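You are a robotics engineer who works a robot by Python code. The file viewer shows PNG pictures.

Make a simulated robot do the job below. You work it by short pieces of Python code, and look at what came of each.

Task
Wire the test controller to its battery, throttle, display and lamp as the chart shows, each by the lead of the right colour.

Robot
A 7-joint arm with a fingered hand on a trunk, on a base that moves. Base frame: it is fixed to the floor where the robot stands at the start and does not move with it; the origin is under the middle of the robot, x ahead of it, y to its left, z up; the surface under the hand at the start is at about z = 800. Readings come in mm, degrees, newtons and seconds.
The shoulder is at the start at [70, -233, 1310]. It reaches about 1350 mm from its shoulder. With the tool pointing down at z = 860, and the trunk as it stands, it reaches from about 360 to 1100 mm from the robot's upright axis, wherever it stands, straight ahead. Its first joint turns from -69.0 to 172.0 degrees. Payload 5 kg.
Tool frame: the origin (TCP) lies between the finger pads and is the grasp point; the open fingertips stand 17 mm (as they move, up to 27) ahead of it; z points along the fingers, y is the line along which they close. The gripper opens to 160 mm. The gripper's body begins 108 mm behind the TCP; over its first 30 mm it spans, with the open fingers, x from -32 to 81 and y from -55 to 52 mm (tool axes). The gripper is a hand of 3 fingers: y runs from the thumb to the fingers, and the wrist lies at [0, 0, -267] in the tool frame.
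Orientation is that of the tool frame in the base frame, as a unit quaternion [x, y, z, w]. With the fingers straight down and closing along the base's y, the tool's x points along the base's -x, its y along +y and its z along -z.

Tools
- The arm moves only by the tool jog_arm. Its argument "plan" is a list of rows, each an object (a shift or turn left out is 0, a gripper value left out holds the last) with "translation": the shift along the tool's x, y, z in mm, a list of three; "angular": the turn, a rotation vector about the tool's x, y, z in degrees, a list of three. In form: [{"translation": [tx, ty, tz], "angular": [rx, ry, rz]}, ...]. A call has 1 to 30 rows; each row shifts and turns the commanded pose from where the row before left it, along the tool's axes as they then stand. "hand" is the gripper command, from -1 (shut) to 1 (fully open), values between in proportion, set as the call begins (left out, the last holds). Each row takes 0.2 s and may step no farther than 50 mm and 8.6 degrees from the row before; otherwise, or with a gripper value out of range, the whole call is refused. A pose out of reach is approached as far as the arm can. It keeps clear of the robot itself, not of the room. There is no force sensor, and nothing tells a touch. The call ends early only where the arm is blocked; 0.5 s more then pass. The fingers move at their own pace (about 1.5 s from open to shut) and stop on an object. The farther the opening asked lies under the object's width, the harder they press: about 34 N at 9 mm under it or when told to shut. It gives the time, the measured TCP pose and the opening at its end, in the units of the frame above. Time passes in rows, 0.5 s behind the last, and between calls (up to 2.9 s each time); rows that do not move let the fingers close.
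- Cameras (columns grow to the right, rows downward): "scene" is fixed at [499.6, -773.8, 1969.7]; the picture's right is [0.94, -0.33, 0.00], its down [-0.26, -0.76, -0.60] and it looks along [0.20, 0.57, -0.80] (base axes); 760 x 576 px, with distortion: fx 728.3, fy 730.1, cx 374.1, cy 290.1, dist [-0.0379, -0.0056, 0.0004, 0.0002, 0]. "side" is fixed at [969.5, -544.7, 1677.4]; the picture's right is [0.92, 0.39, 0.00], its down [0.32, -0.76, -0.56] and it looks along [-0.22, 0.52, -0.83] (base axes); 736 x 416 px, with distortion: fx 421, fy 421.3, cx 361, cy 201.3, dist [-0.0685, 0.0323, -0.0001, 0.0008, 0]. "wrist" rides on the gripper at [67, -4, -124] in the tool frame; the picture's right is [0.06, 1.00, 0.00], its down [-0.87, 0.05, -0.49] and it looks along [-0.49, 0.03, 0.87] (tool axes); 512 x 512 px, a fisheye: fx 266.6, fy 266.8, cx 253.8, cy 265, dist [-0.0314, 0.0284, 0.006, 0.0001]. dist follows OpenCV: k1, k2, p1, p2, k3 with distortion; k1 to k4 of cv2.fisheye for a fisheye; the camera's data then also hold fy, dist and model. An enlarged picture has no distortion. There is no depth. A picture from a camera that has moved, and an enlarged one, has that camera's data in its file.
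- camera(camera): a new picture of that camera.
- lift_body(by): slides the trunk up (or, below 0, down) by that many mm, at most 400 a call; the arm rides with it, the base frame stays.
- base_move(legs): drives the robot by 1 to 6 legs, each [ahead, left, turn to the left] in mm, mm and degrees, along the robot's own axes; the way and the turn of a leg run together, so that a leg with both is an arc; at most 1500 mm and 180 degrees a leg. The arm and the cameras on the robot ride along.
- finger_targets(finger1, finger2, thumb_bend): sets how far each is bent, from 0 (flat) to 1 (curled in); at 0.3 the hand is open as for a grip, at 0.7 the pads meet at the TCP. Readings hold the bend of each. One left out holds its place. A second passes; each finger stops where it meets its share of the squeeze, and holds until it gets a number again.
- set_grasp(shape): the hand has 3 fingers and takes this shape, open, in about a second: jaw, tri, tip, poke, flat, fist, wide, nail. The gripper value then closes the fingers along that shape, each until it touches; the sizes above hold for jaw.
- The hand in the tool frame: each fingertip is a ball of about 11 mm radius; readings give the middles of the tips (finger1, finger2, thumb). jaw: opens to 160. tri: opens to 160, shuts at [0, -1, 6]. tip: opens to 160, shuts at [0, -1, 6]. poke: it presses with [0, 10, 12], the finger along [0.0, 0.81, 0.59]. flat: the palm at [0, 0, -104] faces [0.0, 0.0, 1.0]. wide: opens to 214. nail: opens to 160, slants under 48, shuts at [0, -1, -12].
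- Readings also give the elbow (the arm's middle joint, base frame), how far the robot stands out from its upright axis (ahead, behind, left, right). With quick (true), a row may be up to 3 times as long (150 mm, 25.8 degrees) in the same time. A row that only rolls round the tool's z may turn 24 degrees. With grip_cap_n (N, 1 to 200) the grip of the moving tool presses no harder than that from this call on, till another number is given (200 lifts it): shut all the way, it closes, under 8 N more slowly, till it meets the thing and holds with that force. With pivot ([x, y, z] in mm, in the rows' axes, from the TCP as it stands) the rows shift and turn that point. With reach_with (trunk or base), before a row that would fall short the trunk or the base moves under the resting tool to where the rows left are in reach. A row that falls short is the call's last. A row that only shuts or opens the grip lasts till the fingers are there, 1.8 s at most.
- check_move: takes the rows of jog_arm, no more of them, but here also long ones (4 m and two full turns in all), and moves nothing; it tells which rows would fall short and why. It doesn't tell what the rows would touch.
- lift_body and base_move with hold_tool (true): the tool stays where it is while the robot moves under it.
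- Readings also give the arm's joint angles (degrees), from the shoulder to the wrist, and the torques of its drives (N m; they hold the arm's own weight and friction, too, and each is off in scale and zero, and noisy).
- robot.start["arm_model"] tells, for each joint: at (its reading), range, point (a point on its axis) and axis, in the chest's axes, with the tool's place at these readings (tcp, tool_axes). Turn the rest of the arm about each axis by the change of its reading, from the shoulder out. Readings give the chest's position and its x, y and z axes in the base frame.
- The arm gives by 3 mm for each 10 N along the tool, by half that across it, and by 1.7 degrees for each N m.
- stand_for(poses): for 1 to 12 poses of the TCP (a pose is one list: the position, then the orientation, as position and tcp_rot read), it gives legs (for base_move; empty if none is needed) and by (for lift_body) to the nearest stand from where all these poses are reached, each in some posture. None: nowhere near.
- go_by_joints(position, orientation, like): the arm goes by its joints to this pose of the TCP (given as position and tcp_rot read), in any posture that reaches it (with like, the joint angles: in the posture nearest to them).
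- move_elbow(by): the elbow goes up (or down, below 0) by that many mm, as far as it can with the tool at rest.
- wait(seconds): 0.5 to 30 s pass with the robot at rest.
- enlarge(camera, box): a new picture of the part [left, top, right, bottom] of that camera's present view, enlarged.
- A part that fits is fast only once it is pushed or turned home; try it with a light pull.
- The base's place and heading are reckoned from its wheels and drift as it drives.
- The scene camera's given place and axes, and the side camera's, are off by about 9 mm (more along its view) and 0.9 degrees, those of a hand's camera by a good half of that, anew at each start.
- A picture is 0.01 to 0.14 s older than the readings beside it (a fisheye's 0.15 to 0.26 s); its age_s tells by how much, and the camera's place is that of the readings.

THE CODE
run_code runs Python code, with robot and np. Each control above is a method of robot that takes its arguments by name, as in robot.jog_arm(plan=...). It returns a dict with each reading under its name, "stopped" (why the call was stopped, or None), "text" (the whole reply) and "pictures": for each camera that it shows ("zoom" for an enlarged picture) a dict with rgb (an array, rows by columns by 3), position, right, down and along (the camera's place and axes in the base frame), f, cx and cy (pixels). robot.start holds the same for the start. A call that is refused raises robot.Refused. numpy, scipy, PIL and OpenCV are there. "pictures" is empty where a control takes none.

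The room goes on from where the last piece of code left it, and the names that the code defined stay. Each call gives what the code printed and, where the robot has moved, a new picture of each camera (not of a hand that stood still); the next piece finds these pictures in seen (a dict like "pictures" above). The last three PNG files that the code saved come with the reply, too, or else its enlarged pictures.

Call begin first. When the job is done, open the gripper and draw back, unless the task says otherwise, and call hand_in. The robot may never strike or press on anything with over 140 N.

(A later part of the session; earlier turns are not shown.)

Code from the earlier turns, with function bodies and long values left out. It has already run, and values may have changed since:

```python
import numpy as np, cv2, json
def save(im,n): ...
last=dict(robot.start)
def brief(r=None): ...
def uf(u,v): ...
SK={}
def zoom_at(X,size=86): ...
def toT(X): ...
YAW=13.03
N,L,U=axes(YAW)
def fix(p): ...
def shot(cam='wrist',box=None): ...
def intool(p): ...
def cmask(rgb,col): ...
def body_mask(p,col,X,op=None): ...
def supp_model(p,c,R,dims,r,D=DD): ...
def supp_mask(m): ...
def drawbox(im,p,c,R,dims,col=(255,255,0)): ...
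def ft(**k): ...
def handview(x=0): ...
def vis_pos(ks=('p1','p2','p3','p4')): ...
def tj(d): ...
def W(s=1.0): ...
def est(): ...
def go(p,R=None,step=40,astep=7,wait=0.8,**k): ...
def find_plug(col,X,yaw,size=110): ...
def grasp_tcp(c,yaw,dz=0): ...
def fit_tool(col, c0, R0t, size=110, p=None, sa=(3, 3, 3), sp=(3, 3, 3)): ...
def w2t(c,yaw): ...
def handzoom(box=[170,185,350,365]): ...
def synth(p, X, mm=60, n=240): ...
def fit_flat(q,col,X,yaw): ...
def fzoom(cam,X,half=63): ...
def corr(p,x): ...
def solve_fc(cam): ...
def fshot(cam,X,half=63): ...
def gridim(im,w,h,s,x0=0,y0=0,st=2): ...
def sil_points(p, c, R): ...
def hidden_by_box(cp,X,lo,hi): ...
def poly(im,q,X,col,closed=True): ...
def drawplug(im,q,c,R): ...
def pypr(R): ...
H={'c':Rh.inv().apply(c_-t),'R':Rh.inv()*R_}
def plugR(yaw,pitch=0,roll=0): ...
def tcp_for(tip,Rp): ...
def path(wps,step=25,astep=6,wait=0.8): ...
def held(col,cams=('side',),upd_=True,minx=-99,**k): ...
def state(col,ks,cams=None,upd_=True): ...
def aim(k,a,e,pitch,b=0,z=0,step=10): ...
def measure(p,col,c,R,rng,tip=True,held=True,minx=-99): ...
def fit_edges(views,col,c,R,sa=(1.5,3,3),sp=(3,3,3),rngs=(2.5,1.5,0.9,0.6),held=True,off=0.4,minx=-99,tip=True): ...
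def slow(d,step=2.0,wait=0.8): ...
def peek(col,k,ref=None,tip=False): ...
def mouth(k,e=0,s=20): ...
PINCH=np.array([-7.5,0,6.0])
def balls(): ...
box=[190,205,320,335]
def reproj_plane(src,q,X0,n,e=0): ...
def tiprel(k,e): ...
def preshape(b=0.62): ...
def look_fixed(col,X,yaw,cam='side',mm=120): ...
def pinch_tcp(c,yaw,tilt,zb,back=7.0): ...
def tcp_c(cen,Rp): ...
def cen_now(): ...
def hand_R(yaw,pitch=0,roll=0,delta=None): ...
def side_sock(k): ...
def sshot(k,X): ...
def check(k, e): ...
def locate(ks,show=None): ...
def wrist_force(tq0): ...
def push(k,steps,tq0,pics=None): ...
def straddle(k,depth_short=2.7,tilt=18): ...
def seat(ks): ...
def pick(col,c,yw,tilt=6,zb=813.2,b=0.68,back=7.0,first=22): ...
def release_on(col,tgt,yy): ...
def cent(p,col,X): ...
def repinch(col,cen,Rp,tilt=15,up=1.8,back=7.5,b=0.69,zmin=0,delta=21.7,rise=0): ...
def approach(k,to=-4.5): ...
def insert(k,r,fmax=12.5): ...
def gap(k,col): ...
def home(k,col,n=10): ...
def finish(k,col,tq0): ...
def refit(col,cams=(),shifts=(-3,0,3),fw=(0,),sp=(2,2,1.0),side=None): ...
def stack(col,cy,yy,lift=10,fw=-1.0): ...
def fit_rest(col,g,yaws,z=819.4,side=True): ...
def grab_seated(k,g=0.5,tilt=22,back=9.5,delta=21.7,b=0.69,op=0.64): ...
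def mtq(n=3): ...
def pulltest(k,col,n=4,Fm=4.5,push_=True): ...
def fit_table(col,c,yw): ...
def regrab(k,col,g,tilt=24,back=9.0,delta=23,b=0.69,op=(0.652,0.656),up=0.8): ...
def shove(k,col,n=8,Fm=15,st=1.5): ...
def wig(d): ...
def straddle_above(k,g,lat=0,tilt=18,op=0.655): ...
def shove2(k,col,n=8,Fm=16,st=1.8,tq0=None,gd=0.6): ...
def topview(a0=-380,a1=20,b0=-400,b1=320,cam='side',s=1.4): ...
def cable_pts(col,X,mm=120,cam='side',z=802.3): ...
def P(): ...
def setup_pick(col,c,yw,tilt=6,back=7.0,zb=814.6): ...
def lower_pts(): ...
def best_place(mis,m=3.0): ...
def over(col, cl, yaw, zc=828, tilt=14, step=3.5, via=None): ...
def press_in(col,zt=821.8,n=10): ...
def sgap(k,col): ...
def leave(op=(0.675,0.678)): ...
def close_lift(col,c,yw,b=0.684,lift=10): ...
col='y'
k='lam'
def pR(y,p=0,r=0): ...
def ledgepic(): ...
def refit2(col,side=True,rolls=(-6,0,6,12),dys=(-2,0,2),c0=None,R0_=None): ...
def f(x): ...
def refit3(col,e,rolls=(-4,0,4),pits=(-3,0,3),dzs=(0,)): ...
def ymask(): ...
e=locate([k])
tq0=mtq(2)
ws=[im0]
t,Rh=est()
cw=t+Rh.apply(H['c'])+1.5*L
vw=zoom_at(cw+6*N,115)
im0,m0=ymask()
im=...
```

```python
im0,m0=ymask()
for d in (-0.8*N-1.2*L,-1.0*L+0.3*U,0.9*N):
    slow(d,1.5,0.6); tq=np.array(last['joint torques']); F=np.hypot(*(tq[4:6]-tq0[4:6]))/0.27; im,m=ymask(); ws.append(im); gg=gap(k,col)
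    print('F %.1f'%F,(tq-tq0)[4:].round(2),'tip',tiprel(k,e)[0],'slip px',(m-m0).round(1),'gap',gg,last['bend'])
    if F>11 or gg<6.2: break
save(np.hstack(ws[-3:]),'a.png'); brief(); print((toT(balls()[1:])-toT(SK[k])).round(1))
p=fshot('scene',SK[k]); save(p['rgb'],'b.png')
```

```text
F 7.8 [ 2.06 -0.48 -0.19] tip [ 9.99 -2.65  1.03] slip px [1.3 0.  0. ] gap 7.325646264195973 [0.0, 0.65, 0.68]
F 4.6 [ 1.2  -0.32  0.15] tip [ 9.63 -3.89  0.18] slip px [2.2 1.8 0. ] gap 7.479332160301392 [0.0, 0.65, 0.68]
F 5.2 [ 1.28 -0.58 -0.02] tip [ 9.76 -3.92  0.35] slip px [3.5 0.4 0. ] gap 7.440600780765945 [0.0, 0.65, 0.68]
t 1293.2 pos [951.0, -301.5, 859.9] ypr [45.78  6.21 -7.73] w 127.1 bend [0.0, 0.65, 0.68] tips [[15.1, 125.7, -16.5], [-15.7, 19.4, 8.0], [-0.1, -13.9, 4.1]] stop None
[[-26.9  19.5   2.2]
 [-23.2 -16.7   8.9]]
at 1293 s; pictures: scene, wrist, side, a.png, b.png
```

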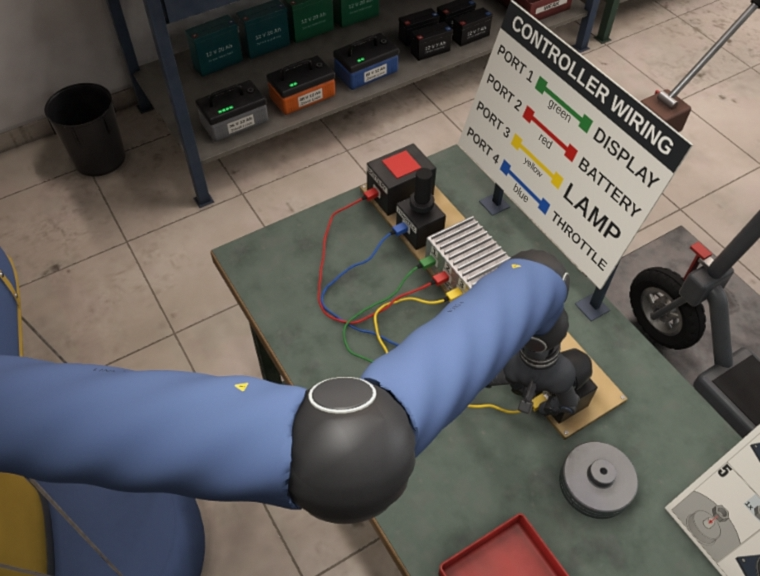

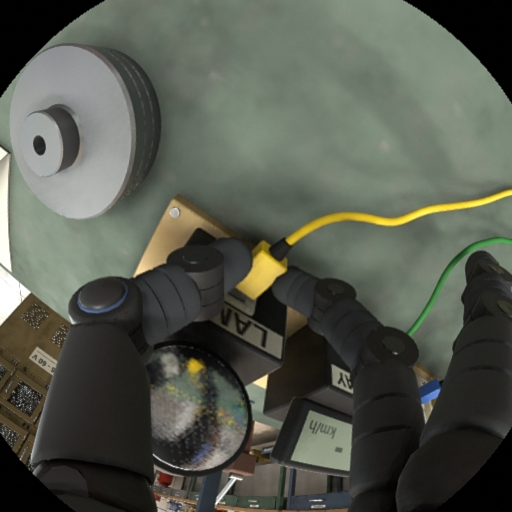

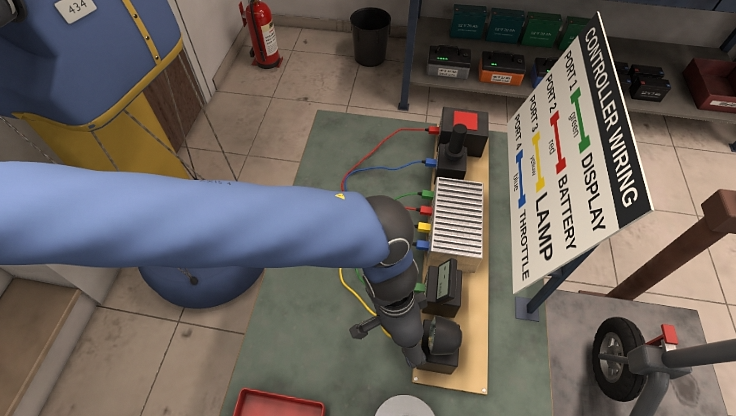

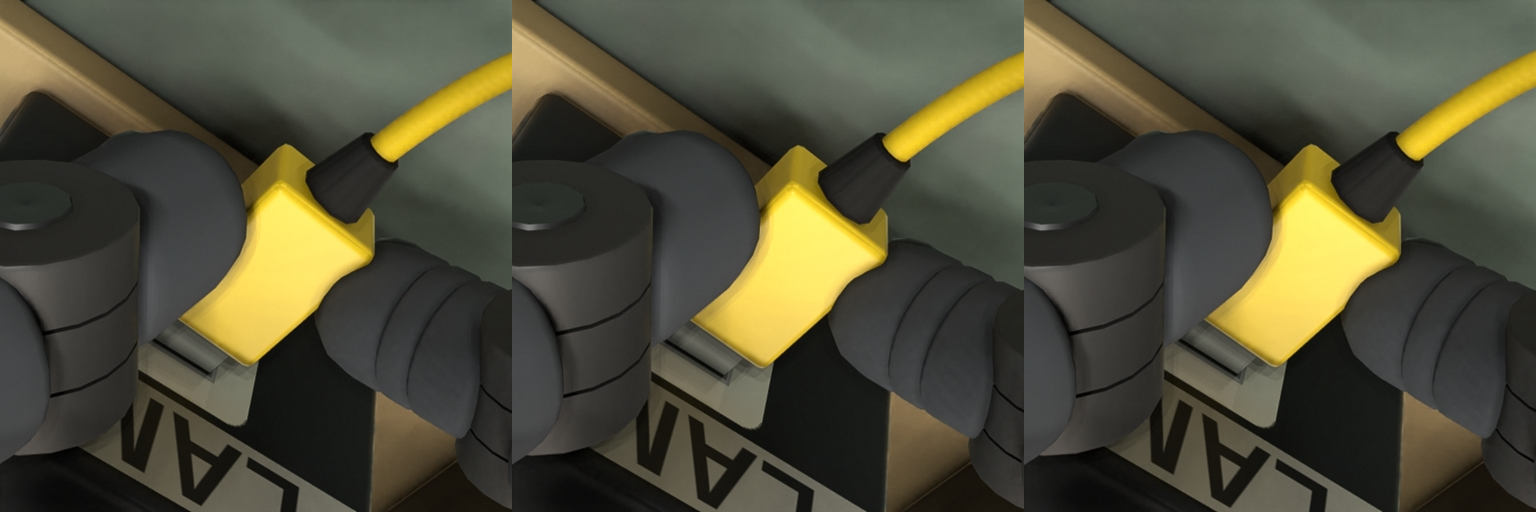

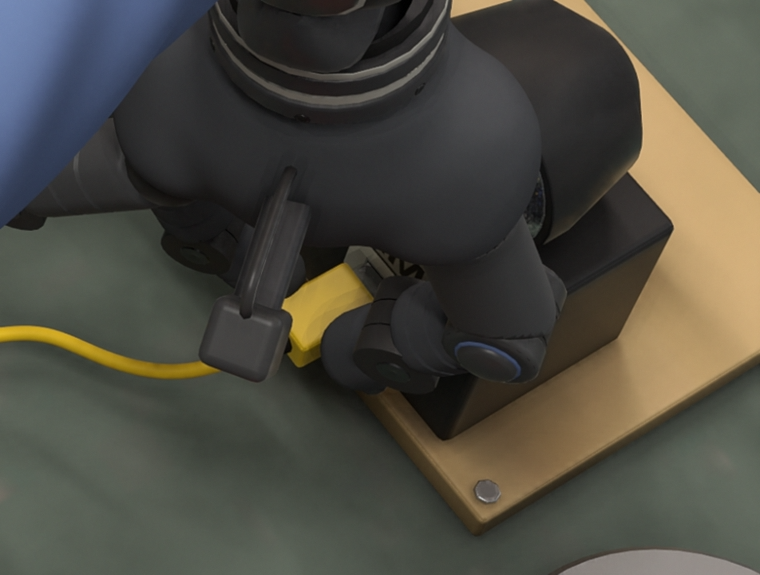

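```python
ws=[]; slow(-1.5*N,1.5,0.5); ft(finger2=0.635); brief(); ws.append(shot('wrist',box)['rgb']); print(gap(k,col))
slow(-1.0*N-1.5*L,1.5,0.5); ft(thumb_bend=0.672); slow(-1.5*N,1.5,0.5); brief(); ws.append(shot('wrist',box)['rgb']); print(gap(k,col),np.array(last['joint torques'])-tq0)
save(np.hstack(ws),'a.png')
```

```text
t 1295.0 pos [951.9, -302.4, 860.5] ypr [45.68  6.28 -7.88] w 130.7 bend [0.0, 0.62, 0.68] tips [[15.1, 125.7, -16.5], [-15.1, 26.2, 6.9], [0.5, -16.1, 5.6]] stop None
7.170035146956594
t 1298.1 pos [949.5, -303.9, 860.2] ypr [45.68  6.28 -7.88] w 131.2 bend [0.0, 0.63, 0.67] tips [[15.1, 125.7, -16.5], [-15.4, 25.4, 7.1], [0.3, -18.2, 5.1]] stop None
7.2882794823999495 [ 1.27 -0.05 -1.95 -0.8  -0.35  0.11 -0.08]
at 1298 s; pictures: scene, wrist, side, a.png
```

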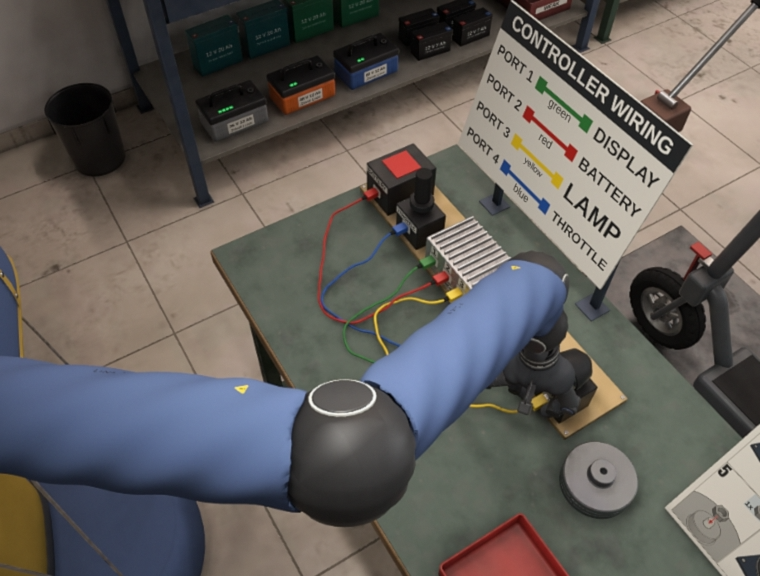

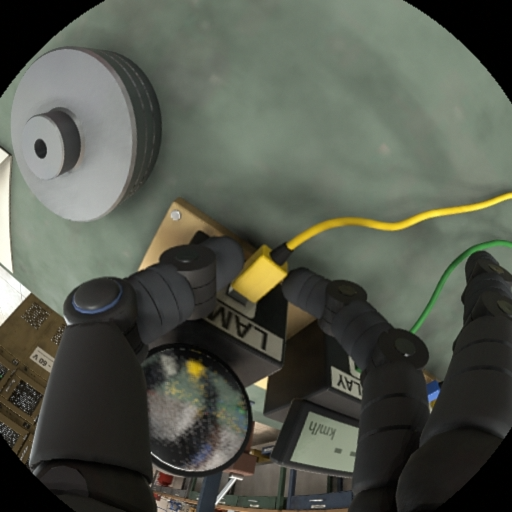

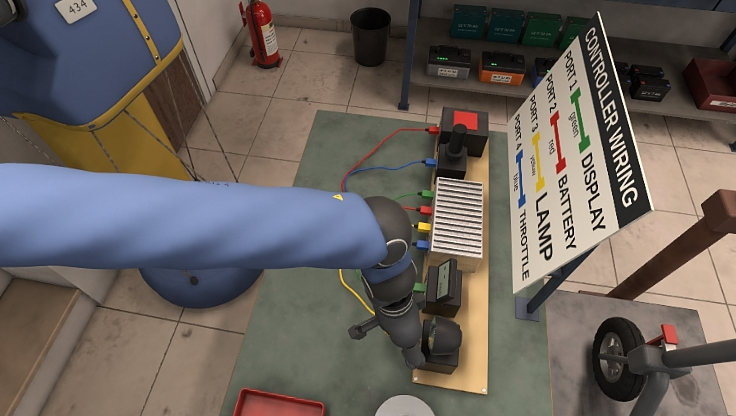

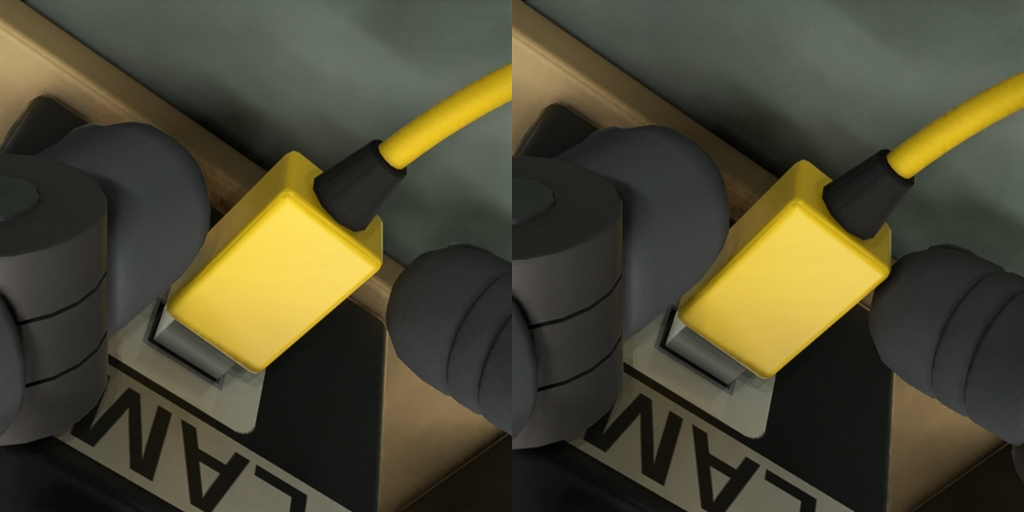

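```python
slow(2.0*L,2,0.5); ft(finger2=0.63,thumb_bend=0.655); brief(); print((toT(balls()[1:])-toT(SK[k])).round(1))
R=hand_R(YAW,18,0,28.5); rear=SK[k]-(28+6.6)*N; pc=rear-13*N+0.8*L+0.3*U
t,Rh=est(); d=(pc-(t+Rh.apply(PINCH)))@N; slow(d*N,3,0.5)
go(pc-R.apply(PINCH),R,step=3,astep=2.5); sh=[]; e=locate([k],sh); print(e); brief(); print((toT(balls()[1:])-toT(SK[k])).round(1))
g,im=sgap(k,col); print(g,gap(k,col)); save(im,'b.png'); save(shot('wrist',box)['rgb'],'a.png'); save(sh[0],'c.png')
```

```text
t 1300.1 pos [947.3, -301.8, 858.8] ypr [45.68  6.28 -7.88] w 135.2 bend [0.0, 0.63, 0.65] tips [[15.1, 125.7, -16.5], [-15.4, 25.4, 7.1], [0.0, -21.7, 4.6]] stop None
[[-33.3  24.5   1.3]
 [-21.9 -23.3   8.5]]
   lam ok hole -2.07 -0.20 bezel -1.87 -0.35
[ 0.74 -1.82 -0.41]
t 1304.6 pos [926.9, -304.8, 853.9] ypr [42.94 16.24 -7.54] w 135.2 bend [0.0, 0.63, 0.65] tips [[15.1, 125.7, -16.5], [-15.4, 25.4, 7.1], [0.0, -21.7, 4.6]] stop None
[[-52.   27.2  -0.5]
 [-43.8 -21.6   3.5]]
6.5 6.875402564188005
at 1305 s; pictures: scene, wrist, side, b.png, a.png, c.png
```

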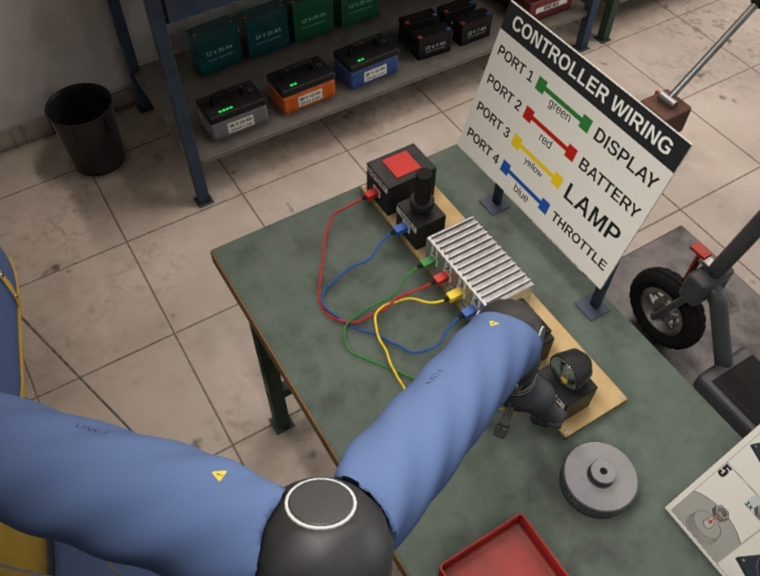

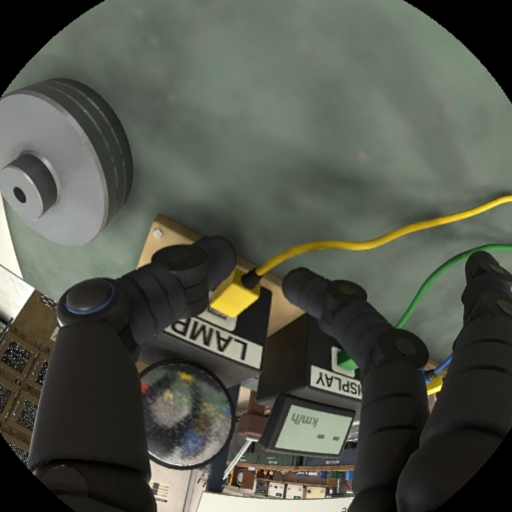

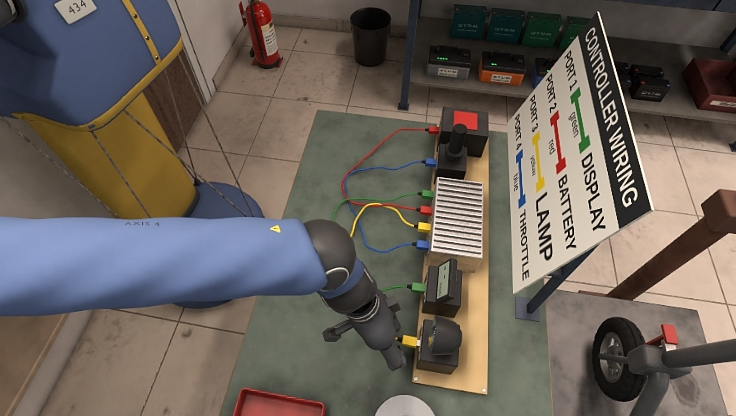

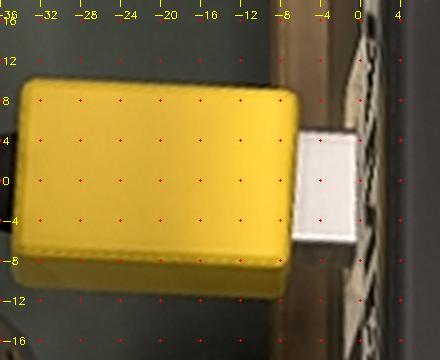

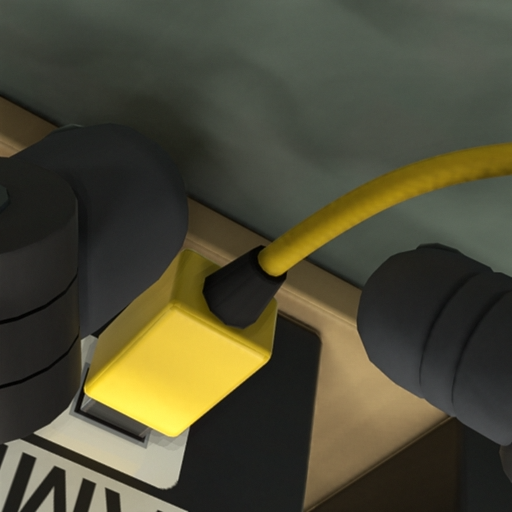

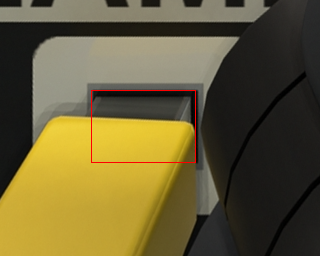

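```python
slow(-0.6*U+0.3*L+0.5*N,1,0.5)
ims=[]; ft(finger2=0.665,thumb_bend=0.667); ft(finger2=0.69,thumb_bend=0.695); W(0.5); ims.append(shot('wrist',box)['rgb'])
ft(finger2=0.698,thumb_bend=0.701); W(0.5); brief(); ims.append(shot('wrist',box)['rgb'])
t,Rh=est(); H.update(c=Rh.inv().apply(rear+14*N-3*N-t),R=Rh.inv()*plugR(YAW)); print((toT(balls()[1:])-toT(SK[k])).round(1))
g,im=sgap(k,col); print(g); save(im,'b.png'); save(np.hstack(ims),'a.png')
```

```text
t 1309.2 pos [926.8, -304.3, 854.2] ypr [42.94 16.24 -7.54] w 125.8 bend [0.0, 0.69, 0.7] tips [[15.1, 125.7, -16.5], [-15.2, 12.9, 6.8], [-0.8, -11.7, 5.3]] stop None
[[-46.4  16.3   1. ]
 [-47.5 -12.2   1.5]]
6.5
at 1309 s; pictures: scene, wrist, side, b.png, a.png
```

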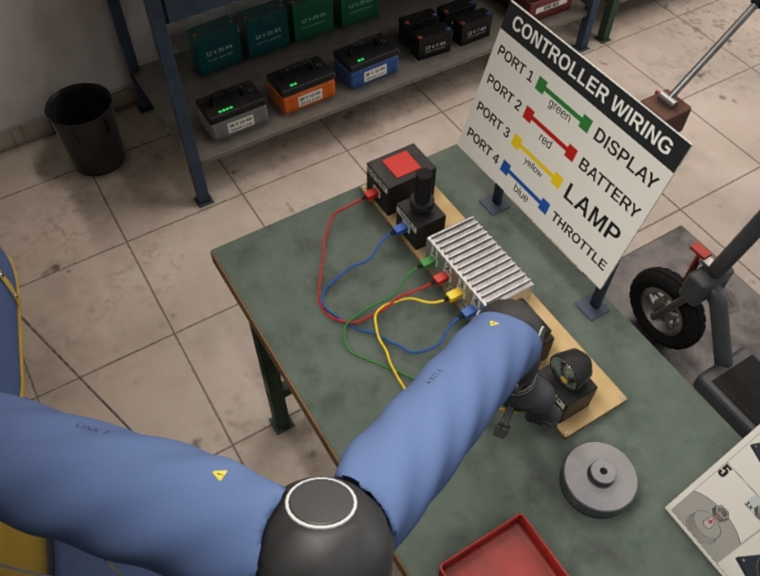

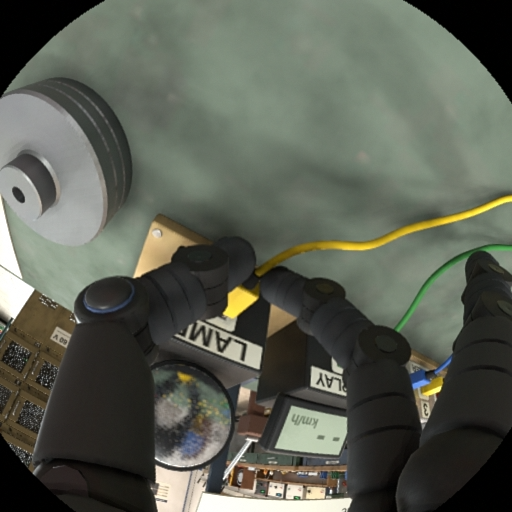

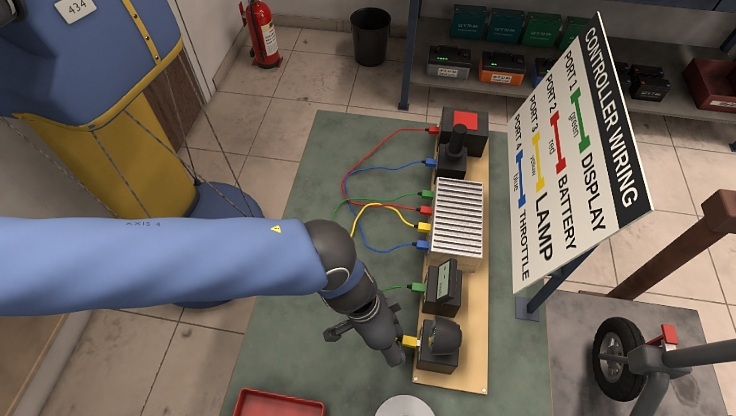

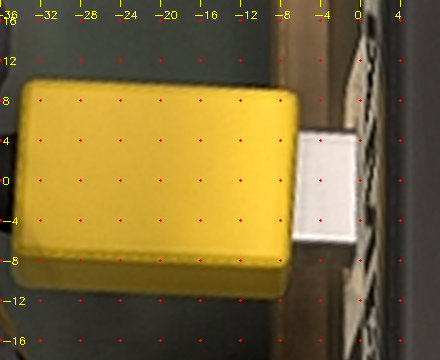

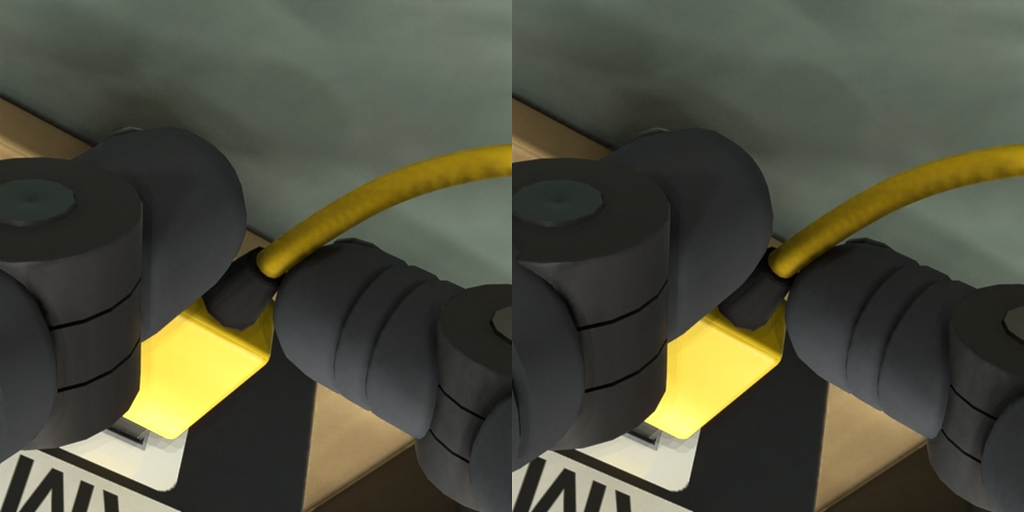

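```python
slow(-1.0*L+0.8*N,1.3,0.5); tq0,ims=shove2(k,col,n=9); save(np.hstack(ims[-3:]),'a.png'); save(shot('wrist',box)['rgb'],'b.png')
```

```text
push 0 F 2.5 gap 6.50 [[-43.3, 14.0, 0.1], [-45.1, -13.3, 0.5]] [ 0.64 -0.2  -0.22]
push 1 F 5.0 gap 6.40 [[-42.5, 16.1, -1.1], [-44.0, -14.3, 1.7]] [ 1.16 -0.7   0.08]
push 2 F 8.4 gap 6.00 [[-41.4, 16.3, 0.9], [-42.7, -15.5, 2.8]] [ 1.89 -1.24 -0.05]
push 3 F 8.8 gap 5.80 [[-41.4, 15.9, 0.8], [-41.6, -14.7, 1.9]] [ 2.12 -1.1  -0.22]
push 4 F 11.3 gap 5.70 [[-41.0, 17.3, 0.5], [-42.6, -12.6, 0.8]] [ 2.76 -1.28 -0.01]
push 5 F 15.1 gap 5.60 [[-40.5, 17.6, 0.1], [-41.9, -13.3, 1.4]] [ 3.84 -1.39  0.09]
push 6 F 17.0 gap 5.40 [[-38.9, 18.8, 0.8], [-38.0, -14.6, 0.6]] [ 3.96 -2.31  0.13]
at 1320 s; pictures: scene, wrist, side, a.png, b.png
```

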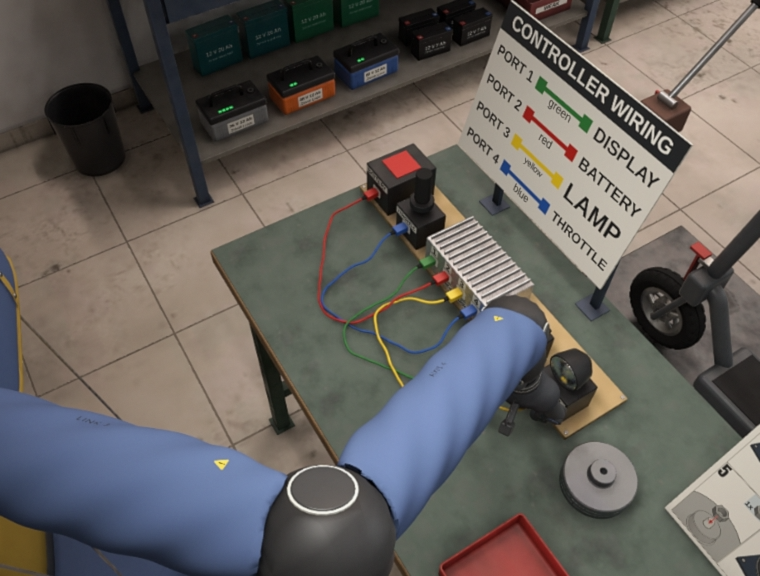

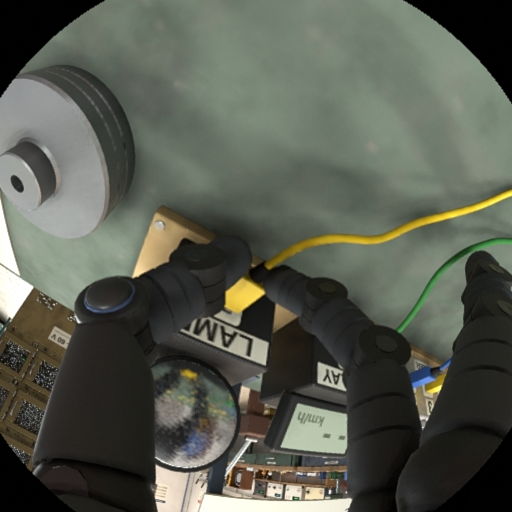

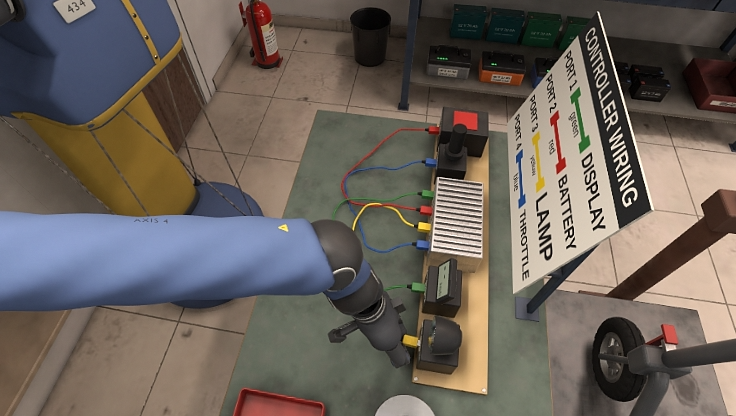

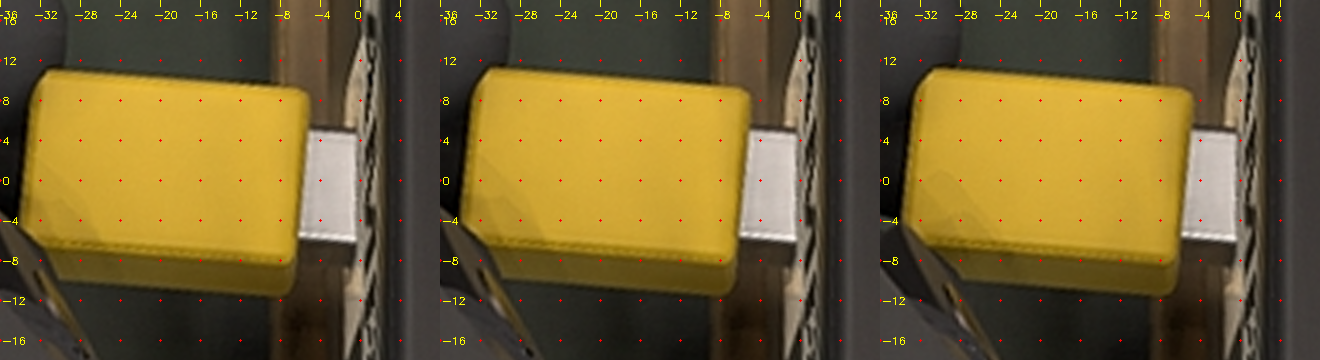

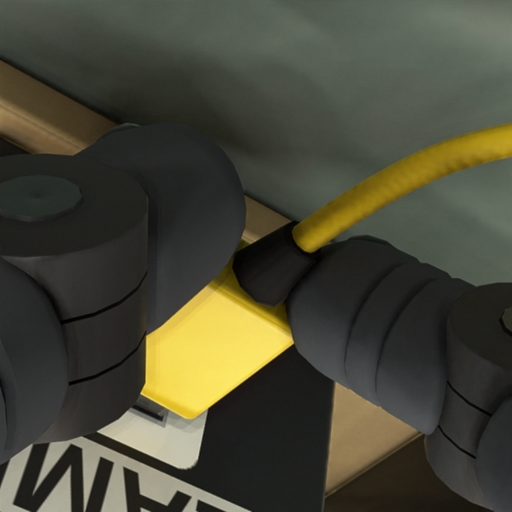

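```python
ims=[]
for d in (-1.5*L-1.0*N,-1.5*L,-1.2*L):
    slow(d,2,0.6); tq=np.array(last['joint torques']); g,im=sgap(k,col); ims.append(im); print(g,np.hypot(*(tq[4:6]-tq0[4:6]))/0.27,(tq-tq0)[4:],(toT(balls()[1:])-toT(SK[k])).round(1).tolist())
    if g<2: break
save(np.hstack(ims),'a.png')
```

```text
5.399999999999999 10.475426860096661 [ 2.66 -0.97 -0.04] [[-39.5, 16.9, 0.4], [-41.2, -13.8, 2.6]]
5.300000000000001 10.547202672982335 [ 2.41 -1.52  0.02] [[-38.8, 17.3, -0.7], [-40.6, -12.1, 2.2]]
4.899999999999999 11.473264682257433 [ 2.68 -1.54  0.02] [[-40.1, 13.4, 0.6], [-44.2, -12.9, 2.9]]
at 1324 s; pictures: scene, wrist, side, a.png
```

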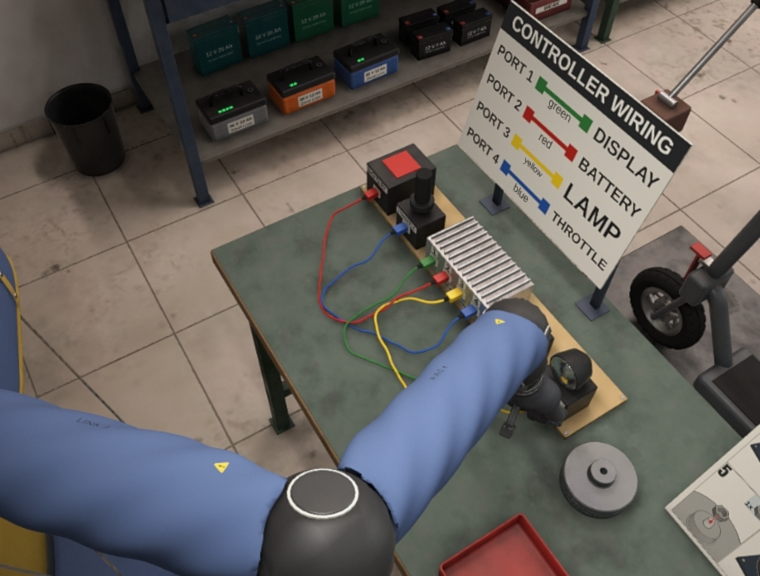

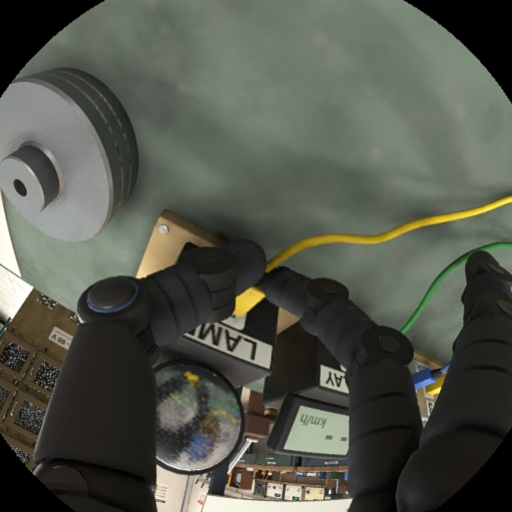

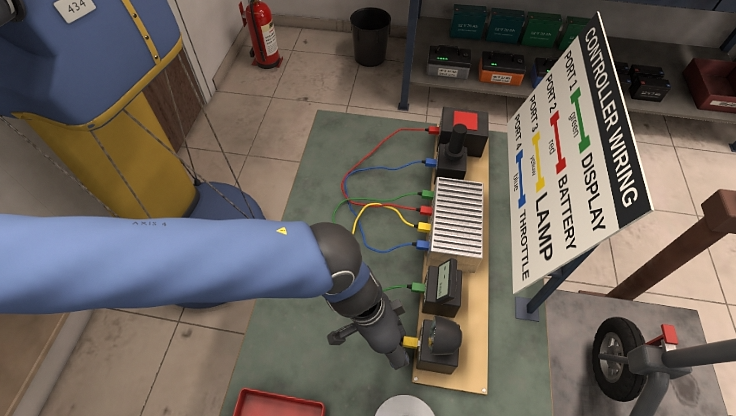

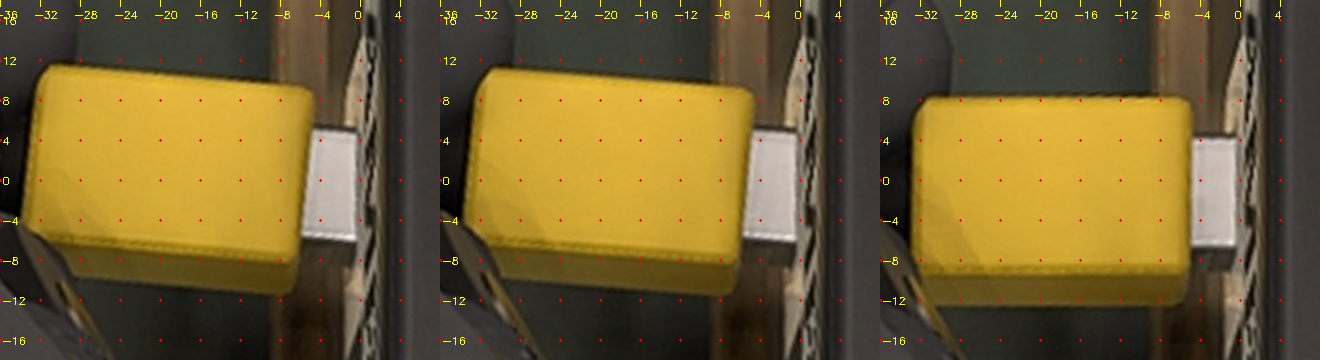

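```python
_,ims=shove2(k,col,n=5,Fm=18,st=1.5,tq0=tq0); save(np.hstack(ims[-3:]),'a.png'); save(shot('wrist',box)['rgb'],'b.png')
```

```text
push 0 F 2.9 gap 4.80 [[-32.4, 11.3, -0.1], [-29.8, -24.2, -1.3]] [-0.02 -0.8  -0.1 ]
push 1 F 4.1 gap 4.90 [[-34.8, 15.7, -1.2], [-33.6, -17.9, 0.5]] [-0.77  0.78 -0.07]
push 2 F 3.6 gap 4.90 [[-33.0, 16.4, -1.8], [-31.7, -17.3, -0.1]] [ 0.88  0.44 -0.11]
push 3 F 5.2 gap 5.00 [[-32.7, 16.3, -2.1], [-31.4, -17.4, -0.5]] [ 1.39  0.18 -0.23]
push 4 F 5.8 gap 4.80 [[-29.1, 12.9, 0.8], [-25.6, -22.8, -3.6]] [ 1.31 -0.88  0.06]
at 1329 s; pictures: scene, wrist, side, a.png, b.png
```

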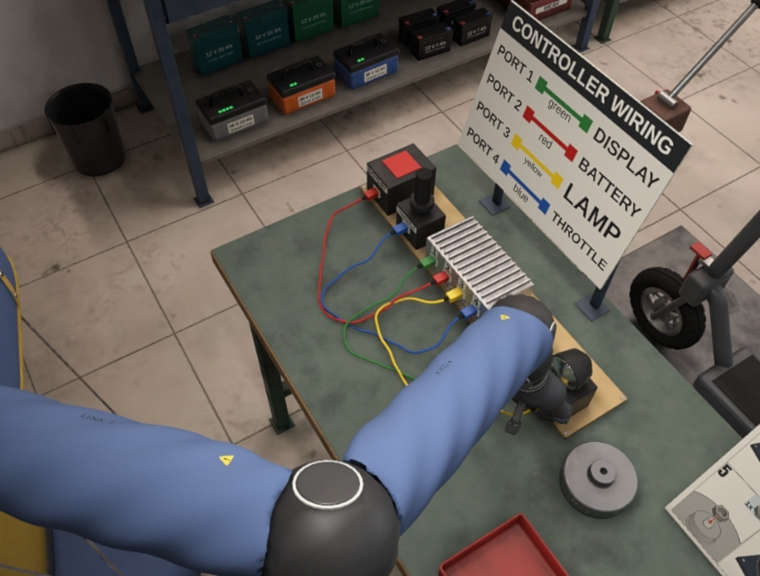

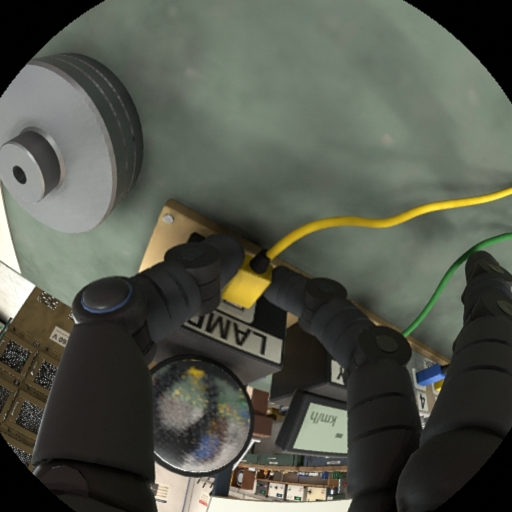

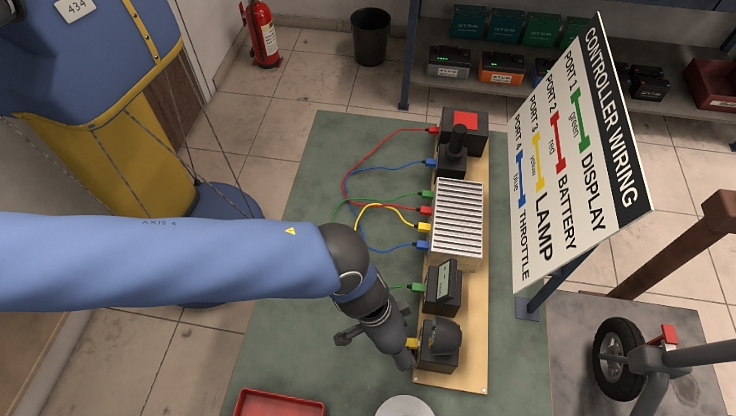

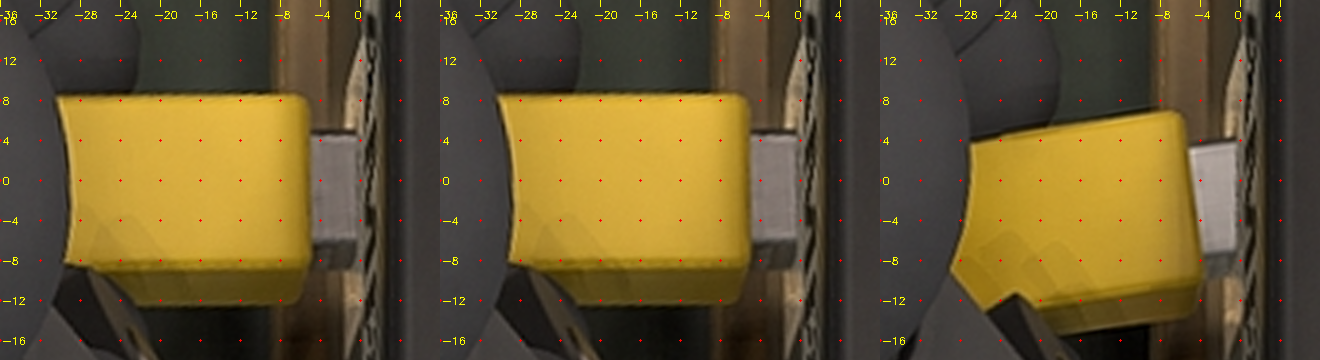

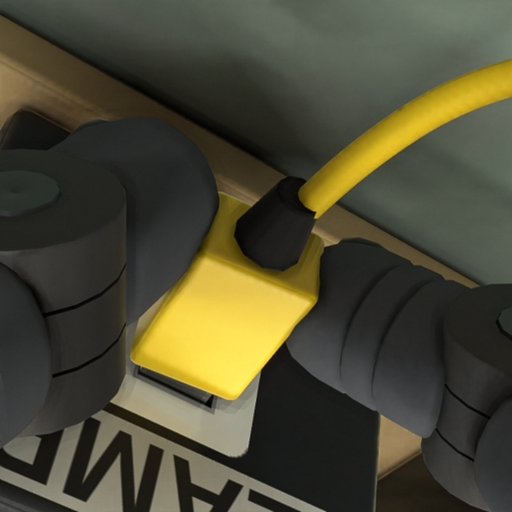

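```python
ft(finger2=0.635,thumb_bend=0.665); brief(); g,im1=sgap(k,col); print(g,(toT(balls()[1:])-toT(SK[k])).round(1).tolist())
save(im1,'a.png'); save(shot('wrist',box)['rgb'],'b.png')
```

```text
t 1330.3 pos [946.4, -304.5, 853.7] ypr [42.91 16.17 -7.39] w 134.3 bend [0.0, 0.63, 0.66] tips [[15.1, 125.7, -16.5], [-15.5, 24.9, 7.4], [0.3, -21.0, 4.6]] stop None
4.800000000000001 [[-32.7, 22.6, -1.9], [-25.5, -25.3, 2.1]]
at 1330 s; pictures: scene, wrist, side, a.png, b.png
```

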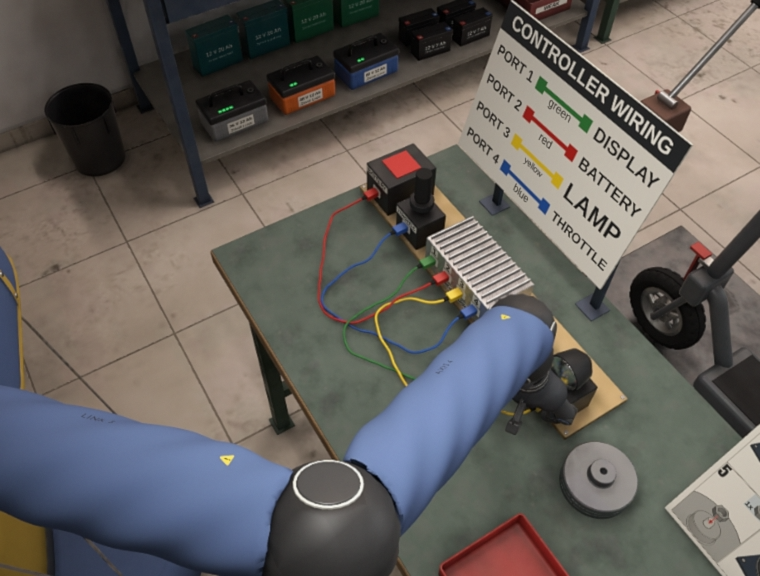

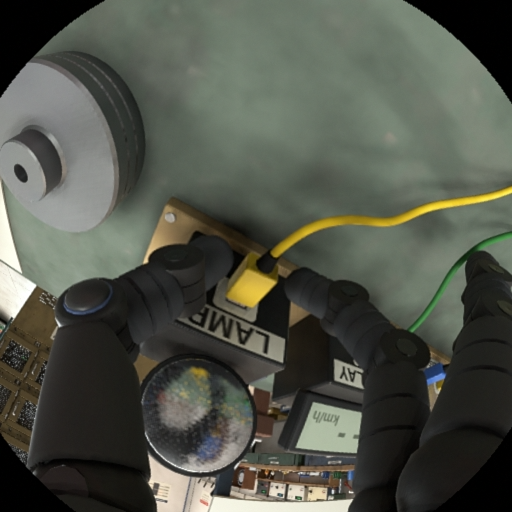

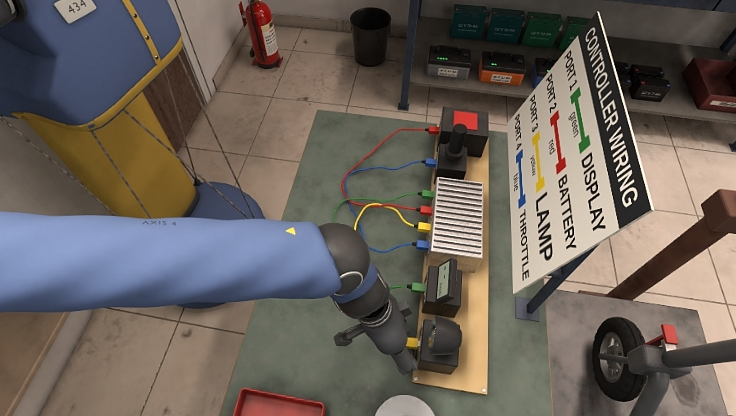

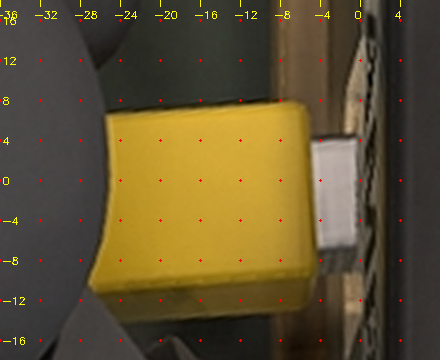

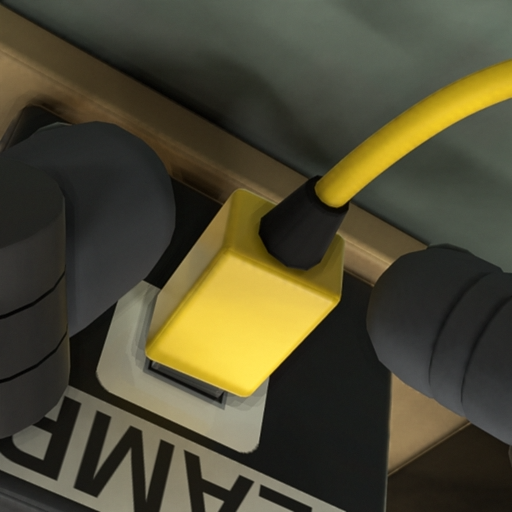

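```python
def skew(im):
    hsv=cv2.cvtColor(im,cv2.COLOR_RGB2HSV).astype(np.float32); S=hsv[...,1]*(hsv[...,2]>60); ys=[]; xs=np.arange(140,265,8)
    ref=np.median(S[150:200,200:260])
    for x in xs:
        colm=S[:,x-2:x+3].mean(1); j=170
        while j>0 and colm[j]>0.6*ref: j-=1
        ys.append(j)
    ys=np.array(ys,float); p=np.polyfit(xs,ys,1); return np.degrees(np.arctan(p[0]))
print('skew',skew(im1))
R=hand_R(YAW,18,0,28.5); rear=SK[k]-(28+4.8)*N; pc=rear-13*N-0.6*L+0.6*U
t,Rh=est(); slow(pc-(t+Rh.apply(PINCH)),3,0.6); t,Rh=est(); print(toT(t+Rh.apply(PINCH))-toT(SK[k]))
ims=[shot('wrist',box)['rgb']]; ft(finger2=0.665,thumb_bend=0.675); ft(finger2=0.69,thumb_bend=0.695); ft(finger2=0.702,thumb_bend=0.704); W(0.5); brief(); ims.append(shot('wrist',box)['rgb'])
print((toT(balls()[1:])-toT(SK[k])).round(1)); g,im=sgap(k,col); print(g,skew(im)); save(im,'b.png'); save(np.hstack(ims),'a.png')
```

```text
skew -4.0167498941242865
[-45.24  -1.08   1.34]
t 1335.6 pos [930.2, -306.8, 854.0] ypr [42.91 16.17 -7.39] w 125.5 bend [0.0, 0.7, 0.69] tips [[15.1, 125.7, -16.5], [-14.9, 10.9, 6.6], [0.0, -11.9, 5.0]] stop None
[[-44.   12.1   1.4]
 [-46.4 -15.1   1.6]]
4.800000000000001 -0.6635060204791214
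at 1336 s; pictures: scene, wrist, side, b.png, a.png
```

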